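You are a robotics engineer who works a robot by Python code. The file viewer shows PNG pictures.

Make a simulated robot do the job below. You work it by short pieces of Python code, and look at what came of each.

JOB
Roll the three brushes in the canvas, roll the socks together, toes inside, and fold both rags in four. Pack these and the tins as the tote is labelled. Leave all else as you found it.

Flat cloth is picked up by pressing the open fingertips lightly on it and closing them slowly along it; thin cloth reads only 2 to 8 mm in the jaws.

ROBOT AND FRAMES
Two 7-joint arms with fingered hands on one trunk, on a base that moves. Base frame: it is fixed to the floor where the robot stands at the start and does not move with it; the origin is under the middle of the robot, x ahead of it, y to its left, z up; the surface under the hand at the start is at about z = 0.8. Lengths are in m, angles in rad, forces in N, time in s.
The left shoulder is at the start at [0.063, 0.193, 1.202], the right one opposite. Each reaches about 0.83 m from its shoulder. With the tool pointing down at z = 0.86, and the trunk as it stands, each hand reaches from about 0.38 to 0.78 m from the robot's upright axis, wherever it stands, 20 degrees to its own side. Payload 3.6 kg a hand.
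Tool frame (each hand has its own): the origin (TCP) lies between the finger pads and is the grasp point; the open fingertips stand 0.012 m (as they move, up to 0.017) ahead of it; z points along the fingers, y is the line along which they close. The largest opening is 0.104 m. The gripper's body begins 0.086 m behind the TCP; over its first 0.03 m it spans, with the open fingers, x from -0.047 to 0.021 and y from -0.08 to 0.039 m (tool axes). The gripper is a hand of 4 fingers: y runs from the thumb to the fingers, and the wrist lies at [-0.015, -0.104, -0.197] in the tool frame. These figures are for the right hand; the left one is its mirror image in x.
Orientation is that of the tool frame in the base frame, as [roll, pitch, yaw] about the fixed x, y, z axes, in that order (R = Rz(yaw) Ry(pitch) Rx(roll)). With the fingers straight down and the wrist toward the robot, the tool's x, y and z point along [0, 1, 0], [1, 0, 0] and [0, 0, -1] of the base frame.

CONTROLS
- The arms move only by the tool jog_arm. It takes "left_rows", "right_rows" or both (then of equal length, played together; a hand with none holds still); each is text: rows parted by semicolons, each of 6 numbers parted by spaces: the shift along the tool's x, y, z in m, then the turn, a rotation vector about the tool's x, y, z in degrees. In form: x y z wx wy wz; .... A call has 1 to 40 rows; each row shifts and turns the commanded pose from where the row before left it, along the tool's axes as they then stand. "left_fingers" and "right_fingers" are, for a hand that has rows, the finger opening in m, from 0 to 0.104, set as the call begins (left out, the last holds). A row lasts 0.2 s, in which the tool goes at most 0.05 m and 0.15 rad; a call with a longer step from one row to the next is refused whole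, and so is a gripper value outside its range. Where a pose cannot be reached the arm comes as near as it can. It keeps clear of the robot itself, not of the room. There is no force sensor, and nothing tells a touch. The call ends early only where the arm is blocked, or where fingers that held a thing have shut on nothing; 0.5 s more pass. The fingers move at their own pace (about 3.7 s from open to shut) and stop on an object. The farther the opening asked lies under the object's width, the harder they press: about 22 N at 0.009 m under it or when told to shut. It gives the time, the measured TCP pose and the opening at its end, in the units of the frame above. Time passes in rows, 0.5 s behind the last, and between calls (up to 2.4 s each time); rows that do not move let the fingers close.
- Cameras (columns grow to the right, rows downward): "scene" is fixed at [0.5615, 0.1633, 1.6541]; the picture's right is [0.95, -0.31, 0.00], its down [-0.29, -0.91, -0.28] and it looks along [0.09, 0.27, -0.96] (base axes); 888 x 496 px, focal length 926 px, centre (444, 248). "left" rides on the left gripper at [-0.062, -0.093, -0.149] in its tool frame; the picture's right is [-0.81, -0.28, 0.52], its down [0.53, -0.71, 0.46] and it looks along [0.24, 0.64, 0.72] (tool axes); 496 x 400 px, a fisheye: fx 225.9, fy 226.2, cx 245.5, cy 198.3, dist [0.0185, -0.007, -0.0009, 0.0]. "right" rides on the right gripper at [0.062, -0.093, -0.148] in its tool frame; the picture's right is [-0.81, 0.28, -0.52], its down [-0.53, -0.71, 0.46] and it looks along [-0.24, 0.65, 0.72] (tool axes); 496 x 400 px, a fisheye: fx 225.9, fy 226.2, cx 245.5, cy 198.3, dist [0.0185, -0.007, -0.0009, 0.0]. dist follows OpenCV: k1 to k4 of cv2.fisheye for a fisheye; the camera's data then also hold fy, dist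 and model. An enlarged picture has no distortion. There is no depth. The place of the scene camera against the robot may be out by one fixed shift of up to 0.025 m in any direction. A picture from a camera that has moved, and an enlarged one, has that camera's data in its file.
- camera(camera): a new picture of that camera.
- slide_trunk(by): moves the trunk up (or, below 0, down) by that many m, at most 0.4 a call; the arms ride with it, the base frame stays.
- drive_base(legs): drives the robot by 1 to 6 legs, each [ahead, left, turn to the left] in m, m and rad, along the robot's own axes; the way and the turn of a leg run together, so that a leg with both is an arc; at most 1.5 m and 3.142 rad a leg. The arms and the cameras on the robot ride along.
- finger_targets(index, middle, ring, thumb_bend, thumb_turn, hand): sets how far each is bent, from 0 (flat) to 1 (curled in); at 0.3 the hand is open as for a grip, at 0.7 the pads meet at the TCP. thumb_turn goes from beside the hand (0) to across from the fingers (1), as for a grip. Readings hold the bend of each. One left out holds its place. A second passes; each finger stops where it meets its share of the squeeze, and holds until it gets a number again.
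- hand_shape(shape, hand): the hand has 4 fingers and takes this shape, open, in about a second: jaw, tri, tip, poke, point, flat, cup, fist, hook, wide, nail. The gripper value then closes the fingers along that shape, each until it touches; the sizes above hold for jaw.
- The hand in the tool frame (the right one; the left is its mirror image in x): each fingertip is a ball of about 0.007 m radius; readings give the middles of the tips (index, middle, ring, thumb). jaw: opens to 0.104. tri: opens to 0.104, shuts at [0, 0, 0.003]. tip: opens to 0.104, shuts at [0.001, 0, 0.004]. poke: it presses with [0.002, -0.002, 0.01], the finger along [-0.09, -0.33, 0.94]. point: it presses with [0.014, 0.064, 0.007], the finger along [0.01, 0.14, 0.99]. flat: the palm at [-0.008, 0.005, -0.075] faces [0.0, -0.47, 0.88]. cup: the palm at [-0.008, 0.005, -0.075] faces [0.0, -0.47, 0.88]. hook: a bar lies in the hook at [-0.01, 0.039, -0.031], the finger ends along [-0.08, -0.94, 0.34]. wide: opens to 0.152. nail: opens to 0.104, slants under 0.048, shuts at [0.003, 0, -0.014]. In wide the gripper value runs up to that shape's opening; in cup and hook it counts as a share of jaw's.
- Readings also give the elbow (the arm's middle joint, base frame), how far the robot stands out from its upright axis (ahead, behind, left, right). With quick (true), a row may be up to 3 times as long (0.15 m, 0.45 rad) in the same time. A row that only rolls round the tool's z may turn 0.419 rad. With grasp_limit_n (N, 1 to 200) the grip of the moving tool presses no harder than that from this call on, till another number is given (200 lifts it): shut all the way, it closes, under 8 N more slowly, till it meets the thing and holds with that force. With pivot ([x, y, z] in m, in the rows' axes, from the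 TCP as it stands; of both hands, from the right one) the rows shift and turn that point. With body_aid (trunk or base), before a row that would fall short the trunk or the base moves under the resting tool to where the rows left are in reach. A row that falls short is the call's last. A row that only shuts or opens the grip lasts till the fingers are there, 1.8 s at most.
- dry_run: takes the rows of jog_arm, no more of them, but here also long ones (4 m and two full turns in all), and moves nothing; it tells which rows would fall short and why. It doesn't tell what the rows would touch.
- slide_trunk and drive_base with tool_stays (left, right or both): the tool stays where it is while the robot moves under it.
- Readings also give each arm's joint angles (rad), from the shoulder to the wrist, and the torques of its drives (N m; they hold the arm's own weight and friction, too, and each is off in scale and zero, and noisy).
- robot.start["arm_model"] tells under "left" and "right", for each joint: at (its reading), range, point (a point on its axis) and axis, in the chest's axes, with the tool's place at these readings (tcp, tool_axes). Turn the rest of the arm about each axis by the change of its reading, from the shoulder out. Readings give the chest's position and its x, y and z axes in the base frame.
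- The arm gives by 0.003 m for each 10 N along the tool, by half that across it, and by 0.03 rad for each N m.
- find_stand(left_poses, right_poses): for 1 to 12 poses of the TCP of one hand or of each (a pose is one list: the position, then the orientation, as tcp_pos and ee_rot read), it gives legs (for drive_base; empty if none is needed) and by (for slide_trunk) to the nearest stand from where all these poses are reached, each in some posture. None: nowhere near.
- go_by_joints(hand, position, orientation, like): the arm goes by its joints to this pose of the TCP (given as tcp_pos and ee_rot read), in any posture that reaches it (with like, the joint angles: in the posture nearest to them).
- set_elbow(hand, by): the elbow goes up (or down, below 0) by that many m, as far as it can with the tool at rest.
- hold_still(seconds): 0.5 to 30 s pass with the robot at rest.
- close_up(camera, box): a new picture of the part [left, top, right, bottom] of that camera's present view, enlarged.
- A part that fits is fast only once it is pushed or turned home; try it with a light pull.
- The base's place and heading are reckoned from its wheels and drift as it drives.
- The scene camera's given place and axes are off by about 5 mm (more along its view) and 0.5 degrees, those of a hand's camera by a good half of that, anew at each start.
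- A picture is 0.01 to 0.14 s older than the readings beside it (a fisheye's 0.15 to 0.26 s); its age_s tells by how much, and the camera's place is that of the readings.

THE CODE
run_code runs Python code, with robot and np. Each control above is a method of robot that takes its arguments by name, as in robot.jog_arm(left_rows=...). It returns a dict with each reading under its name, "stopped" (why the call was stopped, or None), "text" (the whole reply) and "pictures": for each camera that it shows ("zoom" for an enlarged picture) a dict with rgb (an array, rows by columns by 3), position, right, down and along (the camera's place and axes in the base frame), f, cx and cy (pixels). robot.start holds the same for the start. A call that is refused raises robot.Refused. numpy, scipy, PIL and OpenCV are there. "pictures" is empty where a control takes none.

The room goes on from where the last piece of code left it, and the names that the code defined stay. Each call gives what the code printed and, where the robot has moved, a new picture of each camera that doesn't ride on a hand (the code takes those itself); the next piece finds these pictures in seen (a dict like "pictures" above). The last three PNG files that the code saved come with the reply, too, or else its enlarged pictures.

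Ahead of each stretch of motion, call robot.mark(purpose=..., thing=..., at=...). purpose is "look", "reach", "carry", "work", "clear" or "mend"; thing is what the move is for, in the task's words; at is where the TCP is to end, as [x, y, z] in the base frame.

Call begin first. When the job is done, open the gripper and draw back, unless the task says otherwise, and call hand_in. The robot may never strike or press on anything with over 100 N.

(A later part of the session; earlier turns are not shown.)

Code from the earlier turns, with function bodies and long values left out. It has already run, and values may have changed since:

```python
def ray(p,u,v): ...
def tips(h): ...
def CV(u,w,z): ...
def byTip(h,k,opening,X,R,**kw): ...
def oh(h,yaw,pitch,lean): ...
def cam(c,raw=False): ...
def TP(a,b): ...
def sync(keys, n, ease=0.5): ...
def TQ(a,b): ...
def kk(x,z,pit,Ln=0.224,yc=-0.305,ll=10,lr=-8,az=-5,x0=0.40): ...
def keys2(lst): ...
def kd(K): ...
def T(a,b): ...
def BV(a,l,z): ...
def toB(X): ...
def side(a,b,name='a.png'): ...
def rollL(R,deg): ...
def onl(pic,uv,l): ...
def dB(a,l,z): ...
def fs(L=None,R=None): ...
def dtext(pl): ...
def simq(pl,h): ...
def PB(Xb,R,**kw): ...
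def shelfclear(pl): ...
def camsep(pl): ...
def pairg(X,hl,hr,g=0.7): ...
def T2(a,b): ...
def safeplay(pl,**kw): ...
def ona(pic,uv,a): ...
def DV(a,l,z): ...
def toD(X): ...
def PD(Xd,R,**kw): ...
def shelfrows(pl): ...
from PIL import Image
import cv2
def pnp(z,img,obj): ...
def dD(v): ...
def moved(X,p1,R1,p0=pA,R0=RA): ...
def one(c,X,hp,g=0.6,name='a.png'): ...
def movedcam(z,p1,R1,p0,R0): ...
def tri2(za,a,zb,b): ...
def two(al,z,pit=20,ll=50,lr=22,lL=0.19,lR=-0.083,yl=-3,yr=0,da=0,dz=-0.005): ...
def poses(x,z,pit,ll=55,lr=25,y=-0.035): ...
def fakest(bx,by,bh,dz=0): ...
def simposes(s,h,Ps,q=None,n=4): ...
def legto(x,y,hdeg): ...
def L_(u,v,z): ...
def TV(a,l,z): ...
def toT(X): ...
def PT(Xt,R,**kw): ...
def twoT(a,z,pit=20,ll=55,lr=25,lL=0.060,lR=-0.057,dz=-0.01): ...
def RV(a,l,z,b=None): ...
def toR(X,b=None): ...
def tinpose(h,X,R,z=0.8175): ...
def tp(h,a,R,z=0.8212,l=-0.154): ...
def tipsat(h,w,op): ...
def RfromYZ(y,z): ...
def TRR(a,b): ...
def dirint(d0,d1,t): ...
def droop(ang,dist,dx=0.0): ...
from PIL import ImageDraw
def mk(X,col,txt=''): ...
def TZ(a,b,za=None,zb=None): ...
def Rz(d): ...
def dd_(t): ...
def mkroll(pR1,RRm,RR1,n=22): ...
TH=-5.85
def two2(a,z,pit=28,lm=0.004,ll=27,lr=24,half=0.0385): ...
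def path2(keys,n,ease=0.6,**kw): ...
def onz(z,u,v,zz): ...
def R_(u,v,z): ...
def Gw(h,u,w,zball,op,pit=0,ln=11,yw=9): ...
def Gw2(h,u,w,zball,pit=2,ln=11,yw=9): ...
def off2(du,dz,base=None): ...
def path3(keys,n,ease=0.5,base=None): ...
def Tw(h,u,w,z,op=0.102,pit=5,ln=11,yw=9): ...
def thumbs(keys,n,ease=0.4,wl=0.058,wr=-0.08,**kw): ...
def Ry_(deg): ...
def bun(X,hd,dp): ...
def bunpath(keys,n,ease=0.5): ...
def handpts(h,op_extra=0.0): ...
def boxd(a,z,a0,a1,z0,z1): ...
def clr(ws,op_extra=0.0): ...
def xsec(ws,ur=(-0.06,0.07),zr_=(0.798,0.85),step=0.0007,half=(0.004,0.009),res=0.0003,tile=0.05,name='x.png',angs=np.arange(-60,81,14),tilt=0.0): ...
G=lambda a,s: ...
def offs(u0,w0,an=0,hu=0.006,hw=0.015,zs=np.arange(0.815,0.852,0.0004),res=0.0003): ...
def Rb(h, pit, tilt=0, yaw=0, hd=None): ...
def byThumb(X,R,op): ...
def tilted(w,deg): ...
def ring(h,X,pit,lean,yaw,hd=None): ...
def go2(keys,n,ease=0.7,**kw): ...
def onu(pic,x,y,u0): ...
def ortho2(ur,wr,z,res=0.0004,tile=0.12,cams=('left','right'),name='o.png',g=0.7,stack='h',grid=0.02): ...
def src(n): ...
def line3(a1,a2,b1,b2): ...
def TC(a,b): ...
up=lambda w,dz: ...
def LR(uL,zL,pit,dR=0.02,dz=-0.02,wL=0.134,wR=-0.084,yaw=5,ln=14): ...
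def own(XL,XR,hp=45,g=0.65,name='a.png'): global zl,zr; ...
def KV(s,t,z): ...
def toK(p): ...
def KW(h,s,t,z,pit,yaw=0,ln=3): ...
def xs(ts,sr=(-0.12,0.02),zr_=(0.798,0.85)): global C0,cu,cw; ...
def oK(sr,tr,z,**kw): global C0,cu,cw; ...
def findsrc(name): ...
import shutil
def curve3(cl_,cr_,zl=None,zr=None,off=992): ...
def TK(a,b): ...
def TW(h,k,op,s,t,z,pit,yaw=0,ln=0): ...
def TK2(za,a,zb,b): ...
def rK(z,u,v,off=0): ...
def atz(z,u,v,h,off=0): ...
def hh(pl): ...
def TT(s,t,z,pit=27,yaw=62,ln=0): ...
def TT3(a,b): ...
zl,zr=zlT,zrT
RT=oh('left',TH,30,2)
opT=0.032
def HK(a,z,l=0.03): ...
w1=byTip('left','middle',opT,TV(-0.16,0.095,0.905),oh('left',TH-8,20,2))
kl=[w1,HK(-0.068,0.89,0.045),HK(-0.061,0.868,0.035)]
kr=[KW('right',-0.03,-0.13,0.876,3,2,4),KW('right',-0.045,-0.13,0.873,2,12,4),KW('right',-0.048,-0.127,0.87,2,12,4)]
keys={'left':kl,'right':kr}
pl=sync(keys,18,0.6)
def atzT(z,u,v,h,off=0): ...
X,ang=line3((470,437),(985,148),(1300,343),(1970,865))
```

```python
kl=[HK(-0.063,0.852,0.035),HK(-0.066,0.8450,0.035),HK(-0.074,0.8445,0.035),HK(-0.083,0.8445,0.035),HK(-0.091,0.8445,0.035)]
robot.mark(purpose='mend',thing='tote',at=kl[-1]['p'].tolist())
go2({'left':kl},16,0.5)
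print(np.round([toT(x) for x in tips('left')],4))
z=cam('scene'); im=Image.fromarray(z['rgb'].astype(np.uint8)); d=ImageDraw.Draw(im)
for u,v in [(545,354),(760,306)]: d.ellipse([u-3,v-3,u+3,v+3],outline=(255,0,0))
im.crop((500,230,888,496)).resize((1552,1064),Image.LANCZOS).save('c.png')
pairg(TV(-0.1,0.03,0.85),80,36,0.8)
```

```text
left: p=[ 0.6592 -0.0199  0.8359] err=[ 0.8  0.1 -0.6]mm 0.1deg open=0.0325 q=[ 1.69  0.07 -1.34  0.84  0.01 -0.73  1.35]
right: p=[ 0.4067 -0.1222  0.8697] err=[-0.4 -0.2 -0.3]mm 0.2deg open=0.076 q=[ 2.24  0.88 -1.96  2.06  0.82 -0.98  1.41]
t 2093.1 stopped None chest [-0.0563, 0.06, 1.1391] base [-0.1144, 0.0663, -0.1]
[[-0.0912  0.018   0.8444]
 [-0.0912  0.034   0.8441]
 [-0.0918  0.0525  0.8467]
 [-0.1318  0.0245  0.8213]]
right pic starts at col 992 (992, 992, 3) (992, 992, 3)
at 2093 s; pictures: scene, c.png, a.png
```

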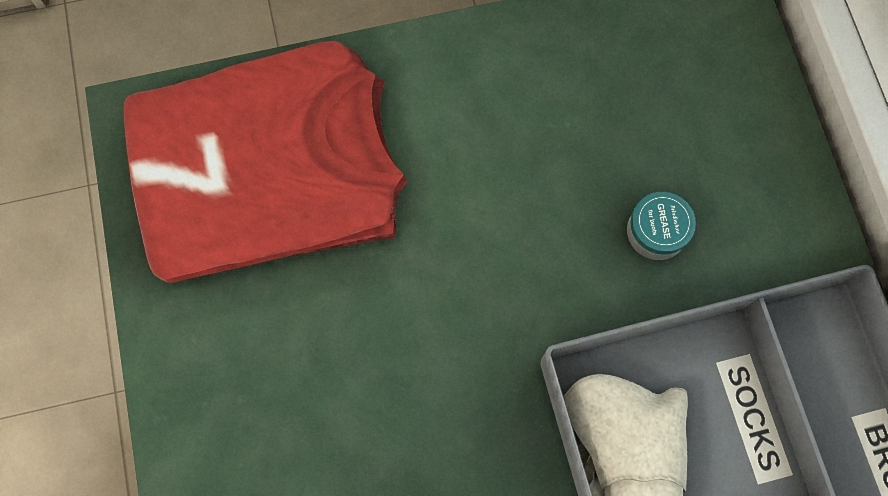

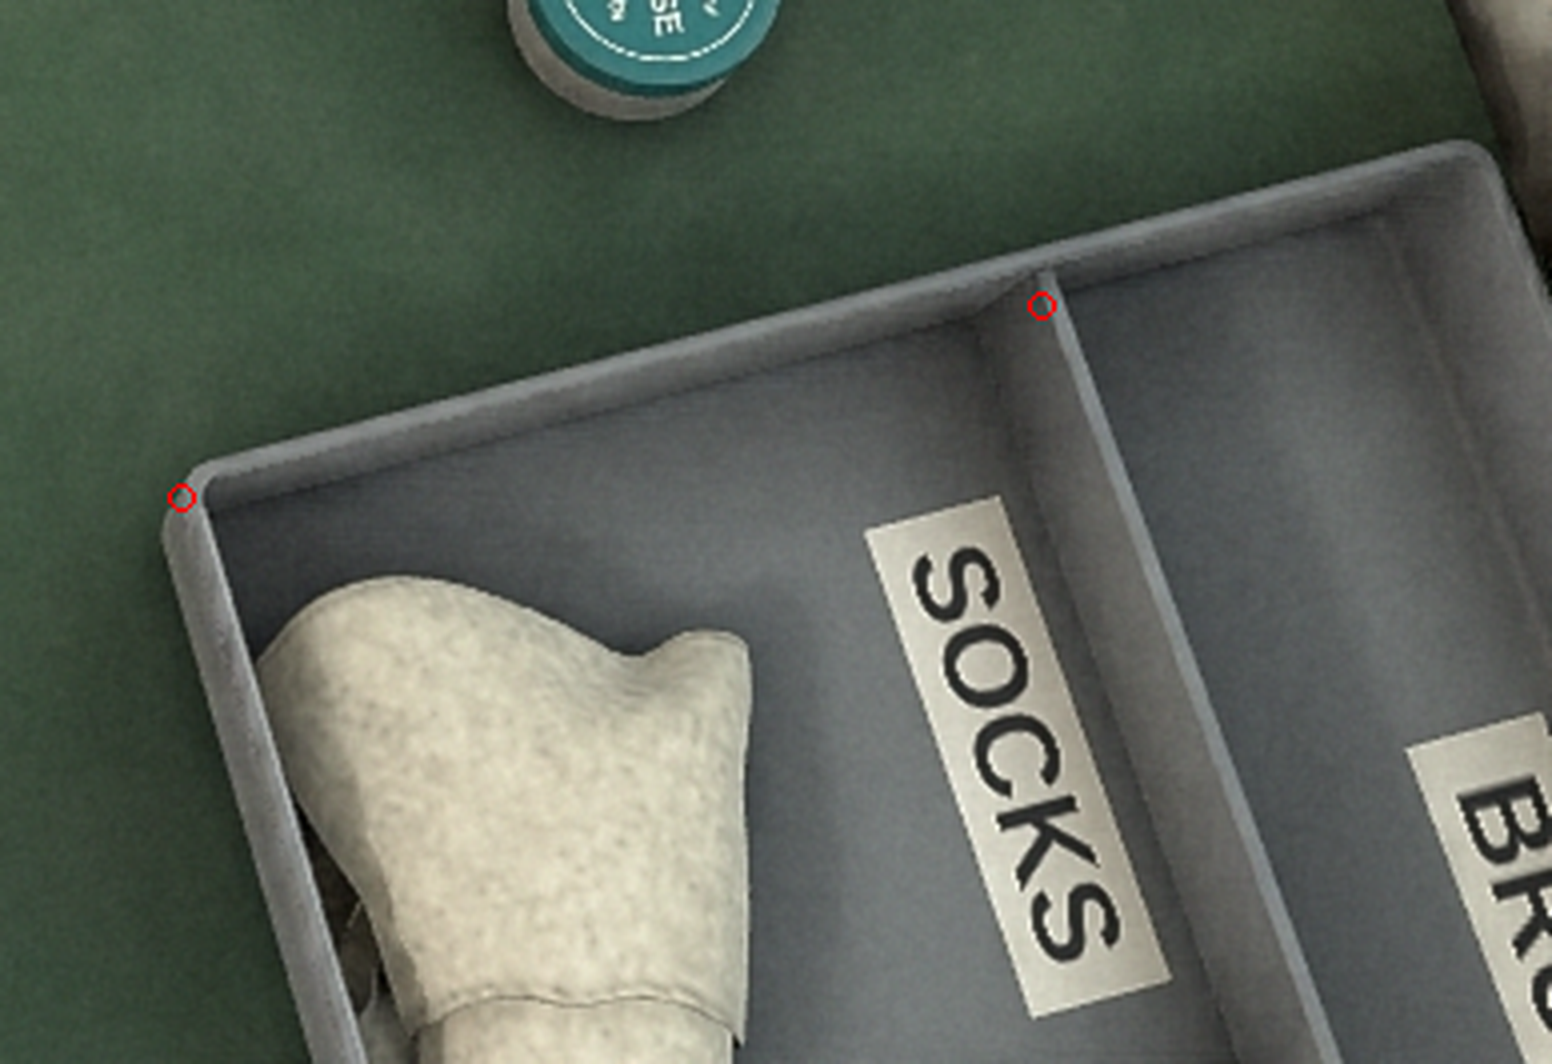

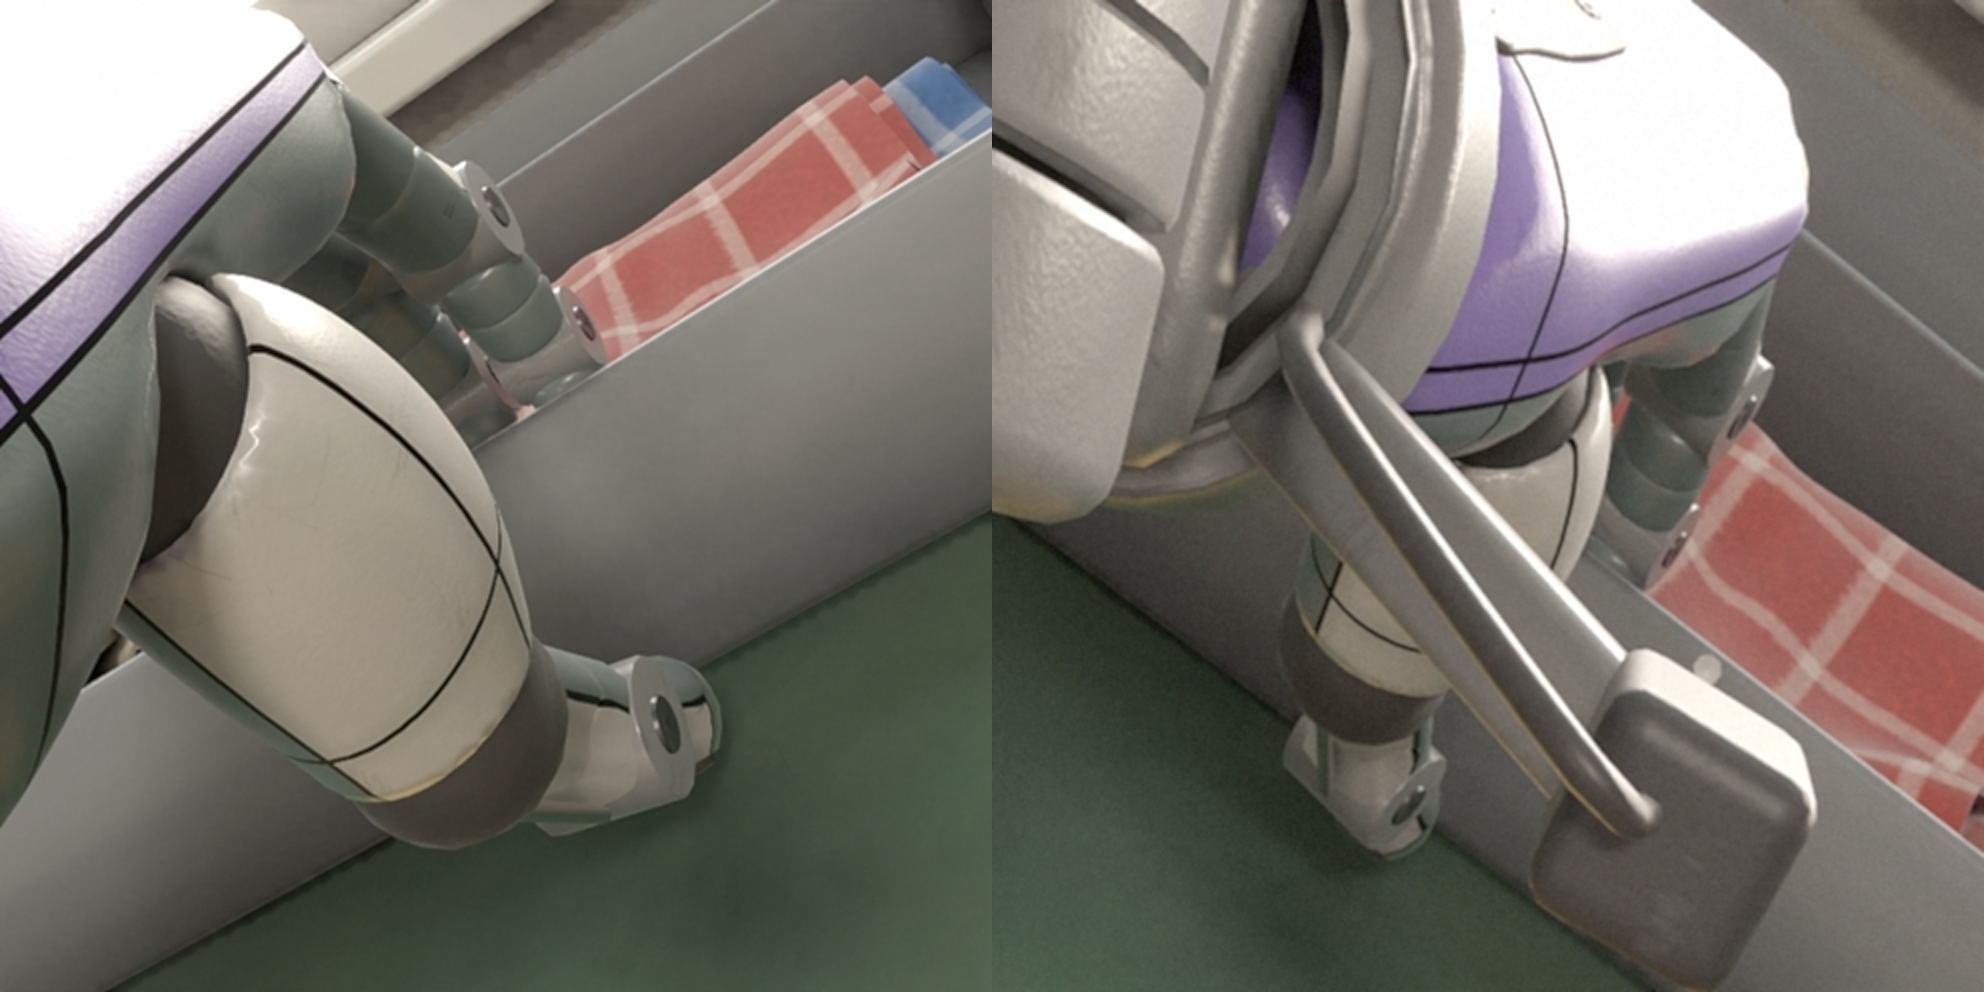

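```python
s0=robot.start['pictures']['scene']['rgb']; s1=cam('scene')['rgb']
def lab(im):
    g=cv2.cvtColor(im.astype(np.uint8),cv2.COLOR_RGB2GRAY); return g
T_=lab(s1)[350:485,712:795]; r=cv2.matchTemplate(lab(s0),T_,cv2.TM_CCOEFF_NORMED); y,x=np.unravel_index(r.argmax(),r.shape); print('SOCKS label at start minus now (px)',x-712,y-350,r.max())
k=HK(-0.0975,0.8445,0.035)
robot.mark(purpose='mend',thing='tote',at=k['p'].tolist())
go2({'left':[k]},4,0.5)
s1=cam('scene')['rgb']; T_=lab(s1)[352:487,706:789]; r=cv2.matchTemplate(lab(s0),T_,cv2.TM_CCOEFF_NORMED); y,x=np.unravel_index(r.argmax(),r.shape); print('now',x-706,y-352,r.max())
Image.fromarray(((s0.astype(float)+s1)/2).astype(np.uint8)).crop((500,180,888,496)).resize((1164,948),Image.LANCZOS).save('c.png')
```

```text
SOCKS label at start minus now (px) -6 9 0.8771926
left: p=[ 0.6528 -0.0189  0.8361] err=[ 0.9  0.4 -0.4]mm 0.1deg open=0.0328 q=[ 1.68  0.1  -1.34  0.9   0.   -0.77  1.35]
right: p=[ 0.4068 -0.1222  0.8697] err=[-0.3 -0.2 -0.3]mm 0.2deg open=0.076 q=[ 2.24  0.88 -1.96  2.06  0.82 -0.98  1.41]
t 2094.4 stopped None chest [-0.0563, 0.0599, 1.1391] base [-0.1144, 0.0663, -0.1]
now 2 7 0.88073075
at 2094 s; pictures: scene, c.png
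```

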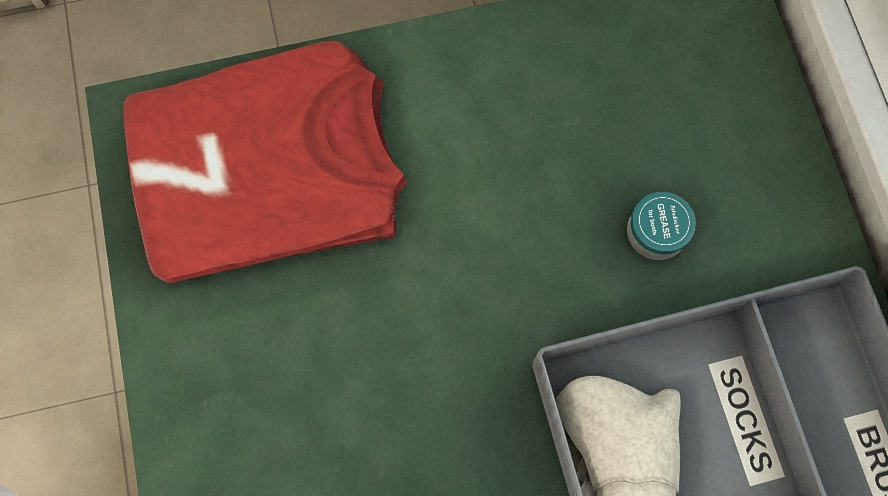

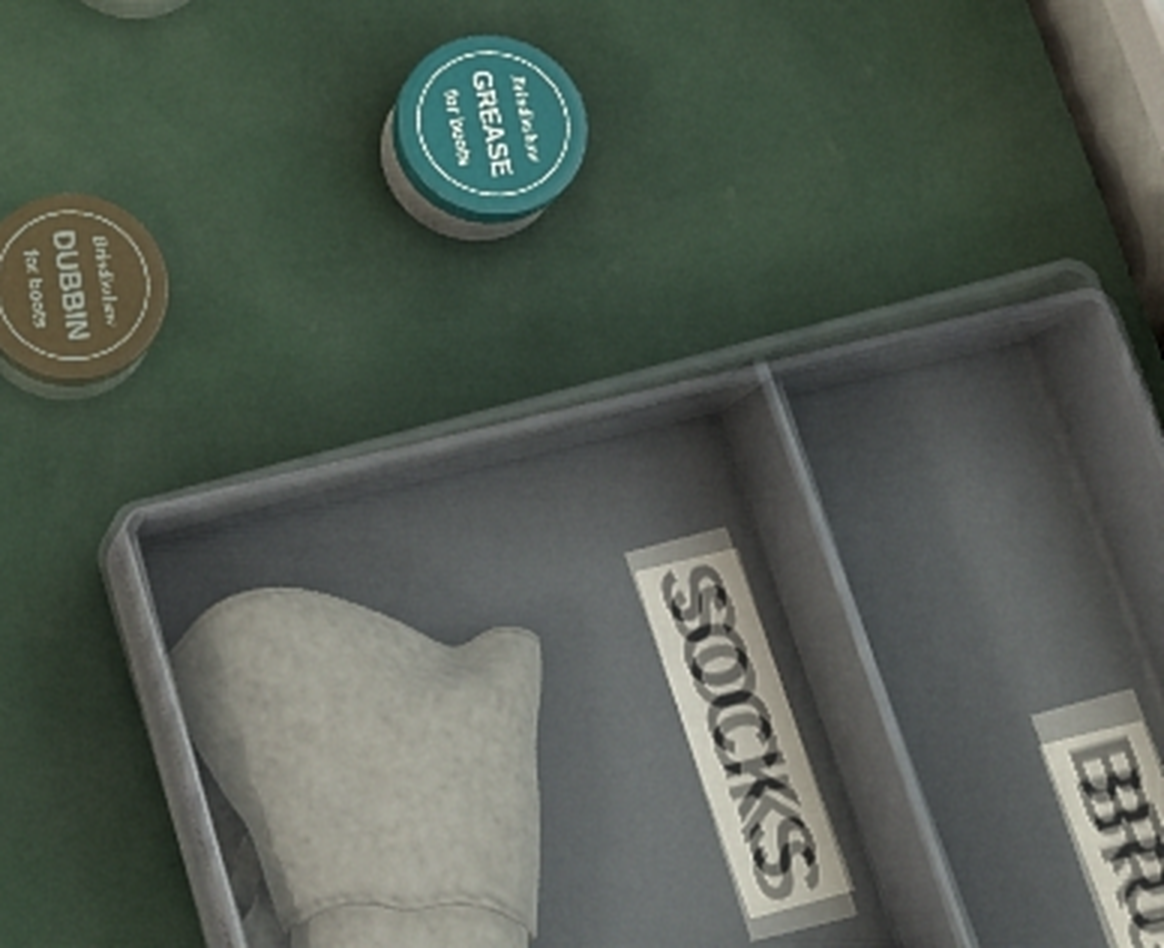

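```python
opL,opR=0.092,0.074
robot.mark(purpose='clear',thing='tote',at=HK(-0.1,0.885,0.04)['p'].tolist())
go2({'left':[HK(-0.092,0.850,0.035),HK(-0.094,0.872,0.036),HK(-0.12,0.895,0.055)]},7,0.4)
kl=[byTip('left','middle',opT,TV(-0.22,0.11,0.90),oh('left',TH-8,16,2)),KW('left',-0.04,0.112,0.868,4,3,2),KW('left',-0.044,0.110,0.845,0.5,0,1)]
kr=[KW('right',-0.048,-0.127,0.868,2,12,4),KW('right',-0.048,-0.125,0.858,1,6,2),KW('right',-0.048,-0.123,0.845,0.5,0,1)]
keys={'left':kl,'right':kr}; pl=sync(keys,16,0.5); print(camsep(pl),dtext(pl))
robot.mark(purpose='reach',thing='canvas roll',at=KV(-0.044,0.110,0.814).tolist())
if camsep(pl)>0.07: go2(keys,16,0.5,lf=opL)
for h in ('left','right'): print(np.round([toK(x) for x in tips(h)],4))
pairg(KV(-0.045,0.105,0.82),70,40,0.8); zlL,zrL=zl,zr; shutil.copy('a.png','a1.png')
pairg(KV(-0.045,-0.12,0.82),40,70,0.8); zlR,zrR=zl,zr
```

```text
left: p=[0.6318 0.0026 0.8863] err=[ 0.2 -0.3 -0.7]mm 0.1deg open=0.0325 q=[ 1.72  0.26 -1.33  1.22  0.1  -0.94  1.3 ]
right: p=[ 0.4066 -0.1226  0.8695] err=[-0.5 -0.6 -0.5]mm 0.2deg open=0.076 q=[ 2.24  0.88 -1.96  2.06  0.82 -0.98  1.41]
t 2096.5 stopped None chest [-0.0565, 0.0598, 1.139] base [-0.1144, 0.0663, -0.1]
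0.11427634889108798 ['every row is in reach']
left: p=[0.463  0.1079 0.8451] err=[ 0.1 -0.5  0.1]mm 0.3deg open=0.0937 q=[ 1.7   0.71 -1.34  1.86  0.71 -1.26  1.06]
right: p=[ 0.4077 -0.1185  0.8452] err=[-0.2 -0.4  0.2]mm 0.1deg open=0.076 q=[ 2.19  0.76 -1.97  2.02  0.77 -1.18  1.65]
t 2100.1 stopped None chest [-0.0567, 0.0598, 1.1396] base [-0.1144, 0.0663, -0.1]
[[ 0.0091  0.1036  0.8421]
 [ 0.0091  0.1206  0.8414]
 [ 0.0092  0.1378  0.8455]
 [-0.098   0.1091  0.8415]]
[[-0.0058 -0.1173  0.8417]
 [-0.0042 -0.1346  0.8414]
 [-0.0027 -0.1516  0.8453]
 [-0.0933 -0.1237  0.8415]]
right pic starts at col 992 (992, 992, 3) (992, 992, 3)
right pic starts at col 992 (992, 992, 3) (992, 992, 3)
at 2100 s; pictures: scene, a1.png, a.png
```

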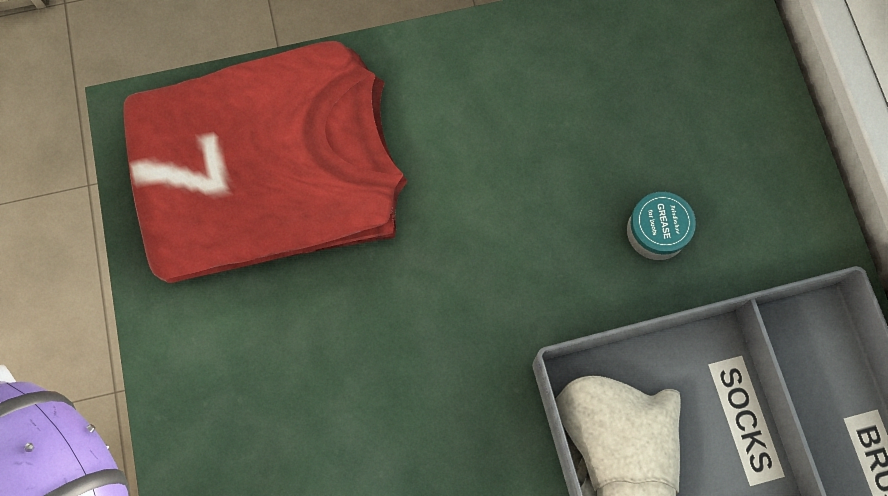

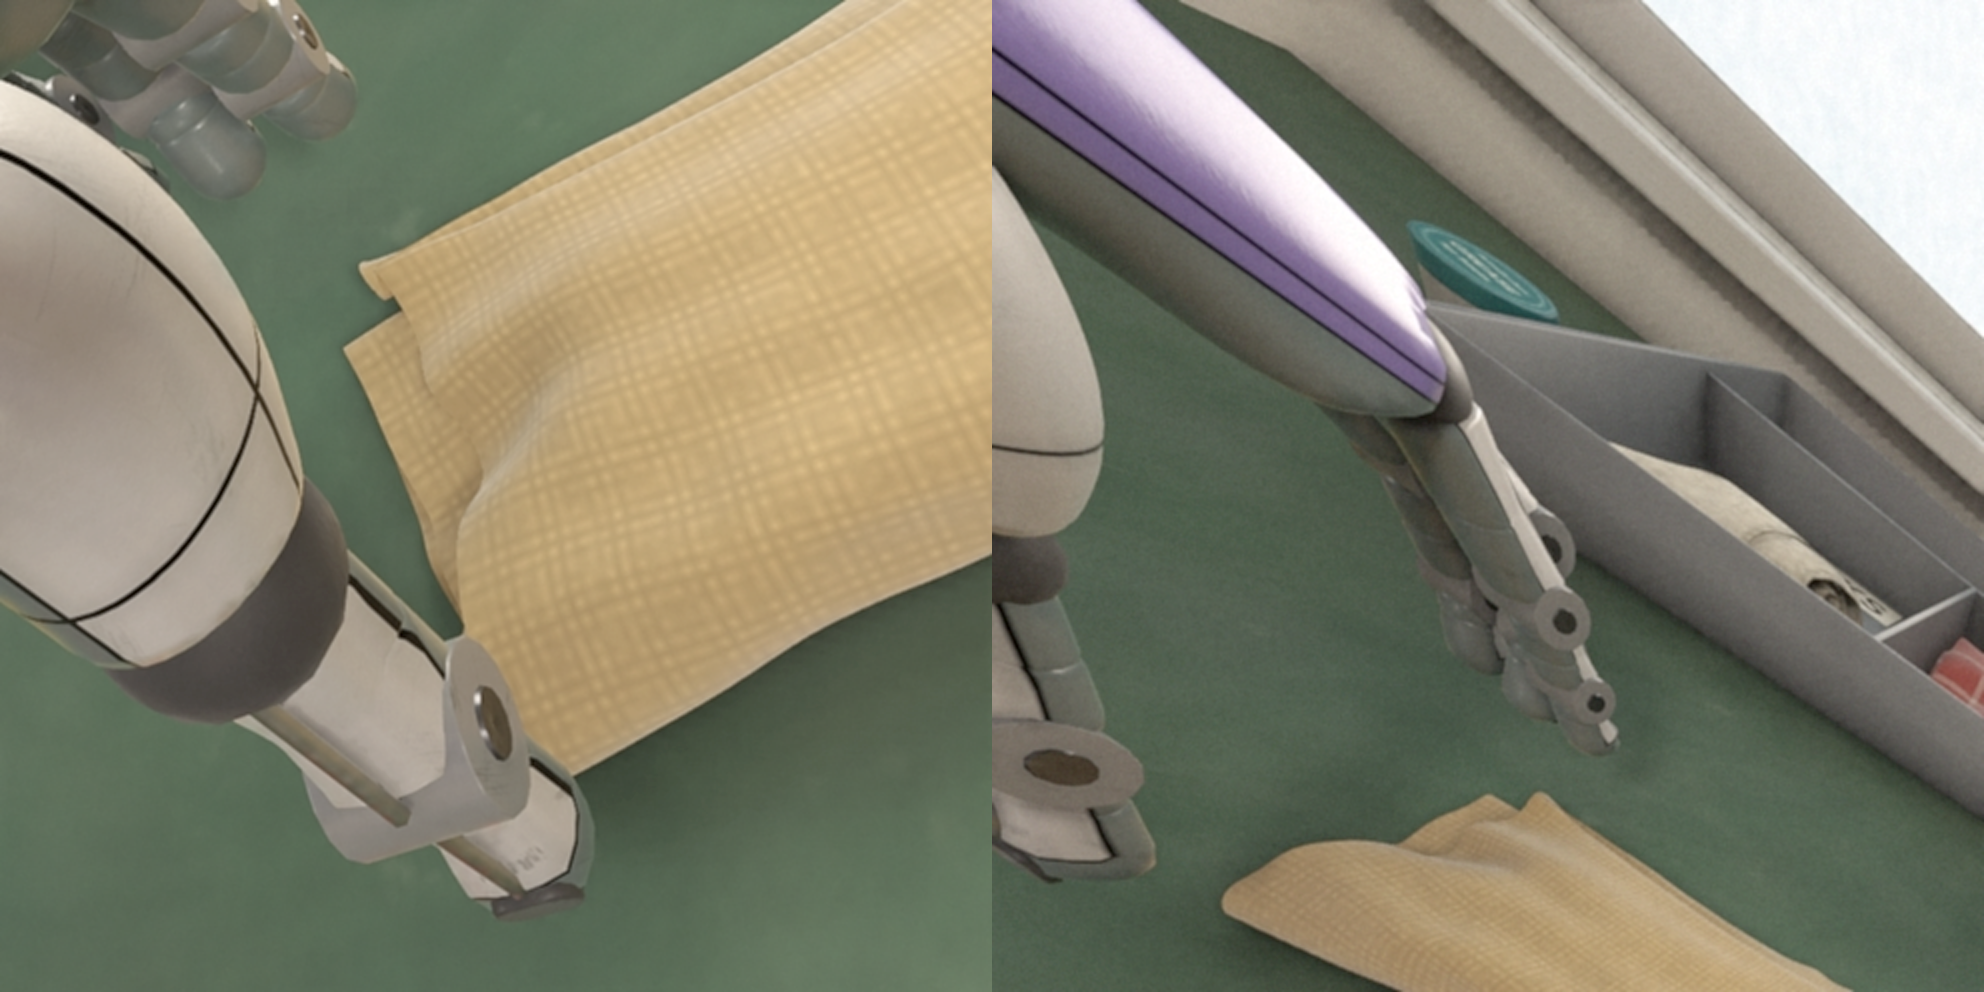

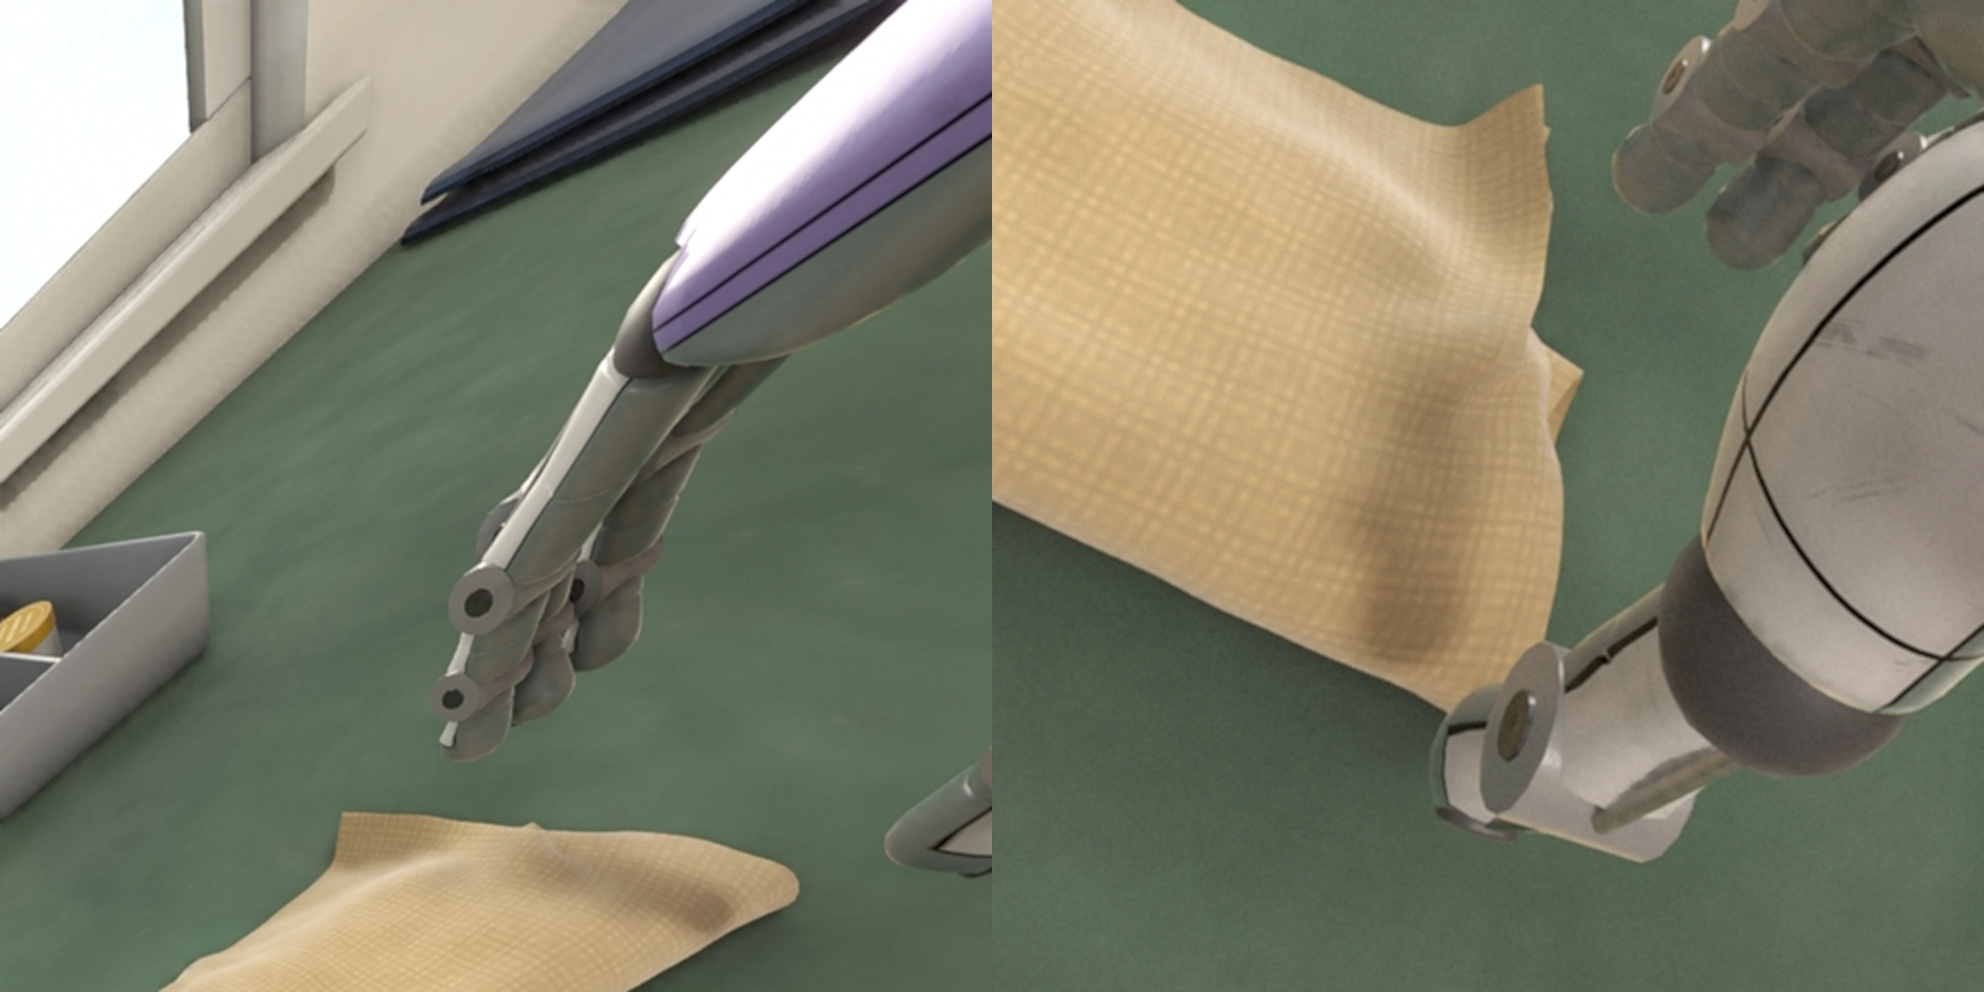

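```python
zl,zr=zlL,zrL
print('left: far inner fold, hem ridge'); TK((344,348),(1492,796)); TK((372,265),(1540,795))
curve3([(400,300),(425,380),(470,440),(460,540),(462,620)],[(1515,812),(1480,822),(1440,850),(1400,843),(1330,842),(1280,855),(1240,885),(1223,903)])
zl,zr=zlR,zrR
print('right: tip, far inner fold'); TK((342,812),(1540,85)); TK((533,824),(1583,373))
curve3([(430,816),(480,824),(560,831),(620,832),(700,845),(760,860)],[(1545,130),(1552,210),(1540,300),(1532,335),(1548,380),(1552,440),(1563,500),(1558,580),(1545,640)])
oK((-0.11,0.04),(-0.16,0.15),0.812,res=0.0003,tile=0.08,grid=0.01,stack='v')
```

```text
left: far inner fold, hem ridge
[-0.0114  0.1244  0.8095] [0.0006 0.0006]
[-0.0053  0.1121  0.8169] [0.0005 0.0005]
[400. 300.] [] min|f| 0.0056
[425. 380.] [array([-0.0292,  0.1105,  0.8159])] min|f| 0.0002
[470. 440.] [array([-0.041 ,  0.1076,  0.8146])] min|f| 0.0007
[460. 540.] [array([-0.0571,  0.1119,  0.8212])] min|f| 0.0002
[462. 620.] [array([-0.0673,  0.1153,  0.8213])] min|f| 0.0001
right: tip, far inner fold
[ 0.0213 -0.1017  0.8165] [0.0007 0.0007]
[-0.0198 -0.1311  0.8067] [0.0011 0.0011]
[430. 816.] [array([-0.0012, -0.1144,  0.8137])] min|f| 0.0006
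[480. 824.] [array([-0.0156, -0.1171,  0.8145])] min|f| 0.0001
[560. 831.] [array([-0.0312, -0.1265,  0.8115])] min|f| 0.0004
[620. 832.] [array([-0.0412, -0.1329,  0.8107])] min|f| 0.0001
[700. 845.] [array([-0.0556, -0.1384,  0.8086])] min|f| 0.0003
[760. 860.] [] min|f| 0.0156
at 2100 s; pictures: o.png
```

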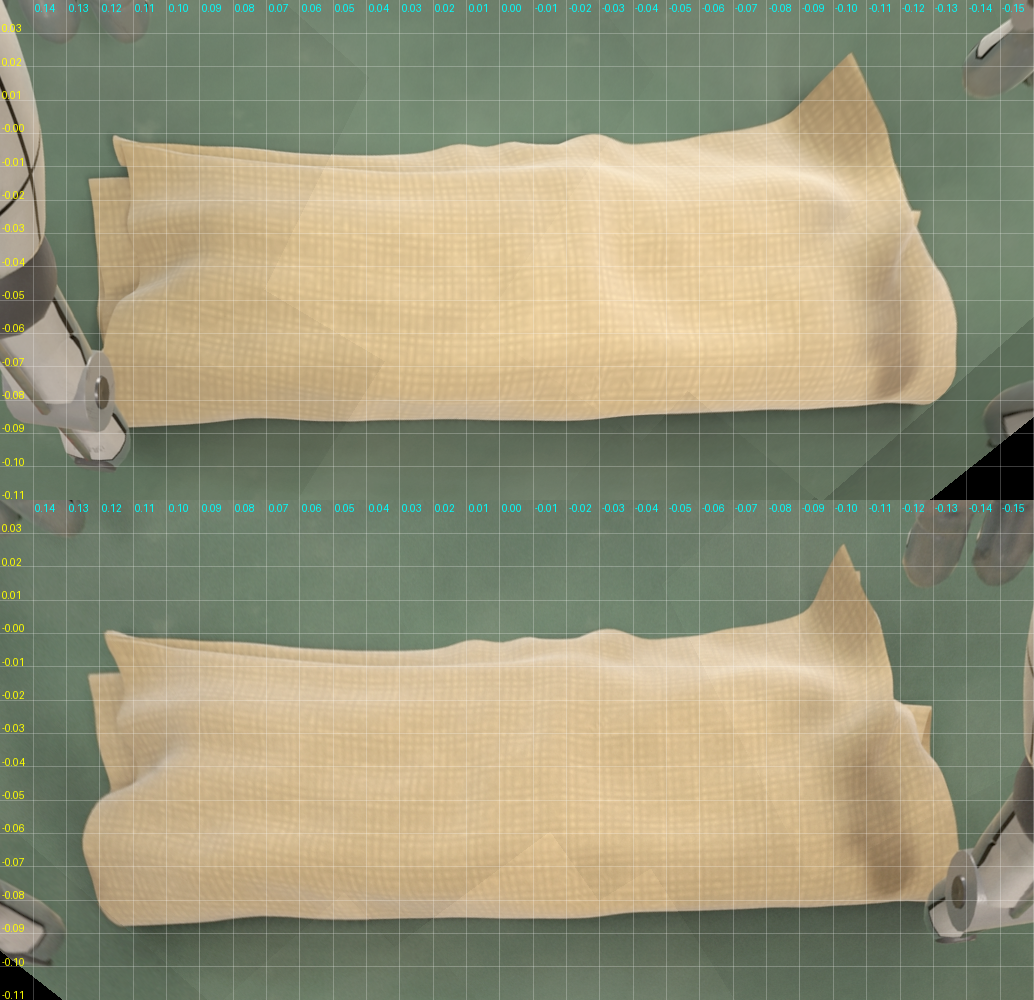

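```python
kl=[KW('left',-0.044,0.108,0.8140,0.5,0,1)]; kr=[KW('right',-0.047,-0.121,0.8138,0.5,0,1)]
robot.mark(purpose='reach',thing='canvas roll',at=kl[-1]['p'].tolist())
go2({'left':kl,'right':kr},7,0.7)
for h in ('left','right'): print(np.round([toK(x) for x in tips(h)],4))
kl=[KW('left',-0.050,0.1055,0.8138,0.5,0,1)]; kr=[KW('right',-0.049,-0.118,0.8136,0.5,0,1)]
robot.mark(purpose='work',thing='canvas roll',at=kl[-1]['p'].tolist())
go2({'left':kl,'right':kr},10,0.3,lf=0.036,rf=0.034,grasp_limit_n=15)
for h in ('left','right'): print(np.round([toK(x) for x in tips(h)],4))
own(KV(-0.05,0.09,0.82),KV(-0.05,-0.10,0.82),65,0.8); shutil.copy('a.png','a1.png')
own(KV(-0.05,-0.11,0.82),KV(-0.05,0.10,0.82),34,0.8)
```

```text
left: p=[0.4626 0.1065 0.8142] err=[0.2 0.  0.2]mm 0.3deg open=0.0937 q=[ 1.65  0.7  -1.35  1.82  0.65 -1.21  1.07]
right: p=[ 0.4087 -0.1167  0.8138] err=[-0.6 -0.4  0. ]mm 0.3deg open=0.076 q=[ 2.11  0.74 -1.98  1.98  0.69 -1.16  1.68]
t 2101.8 stopped None chest [-0.0567, 0.0599, 1.1396] base [-0.1144, 0.0663, -0.1]
[[ 0.009   0.1022  0.8113]
 [ 0.009   0.1192  0.8106]
 [ 0.0091  0.1363  0.8147]
 [-0.0981  0.1077  0.8105]]
[[-0.0052 -0.1152  0.8103]
 [-0.0036 -0.1325  0.81  ]
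 [-0.0021 -0.1496  0.814 ]
 [-0.0927 -0.1218  0.81  ]]
left: p=[0.4562 0.1052 0.8134] err=[ 0.2 -0.1 -0.4]mm 0.3deg open=0.021 q=[ 1.66  0.7  -1.38  1.85  0.64 -1.21  1.1 ]
right: p=[ 0.4078 -0.1135  0.8139] err=[-0.2 -0.5  0.3]mm 0.2deg open=0.0241 q=[ 2.11  0.73 -1.97  1.98  0.69 -1.16  1.69]
t 2105.4 stopped None chest [-0.0567, 0.06, 1.1397] base [-0.1144, 0.0663, -0.1]
[[-0.0341  0.0996  0.8094]
 [-0.0333  0.1161  0.8095]
 [-0.0384  0.1334  0.8123]
 [-0.0696  0.1059  0.8104]]
[[-0.0314 -0.1129  0.8101]
 [-0.0317 -0.1298  0.8116]
 [-0.0368 -0.1454  0.8135]
 [-0.0688 -0.1186  0.8115]]
at 2105 s; pictures: scene, a1.png, a.png
```

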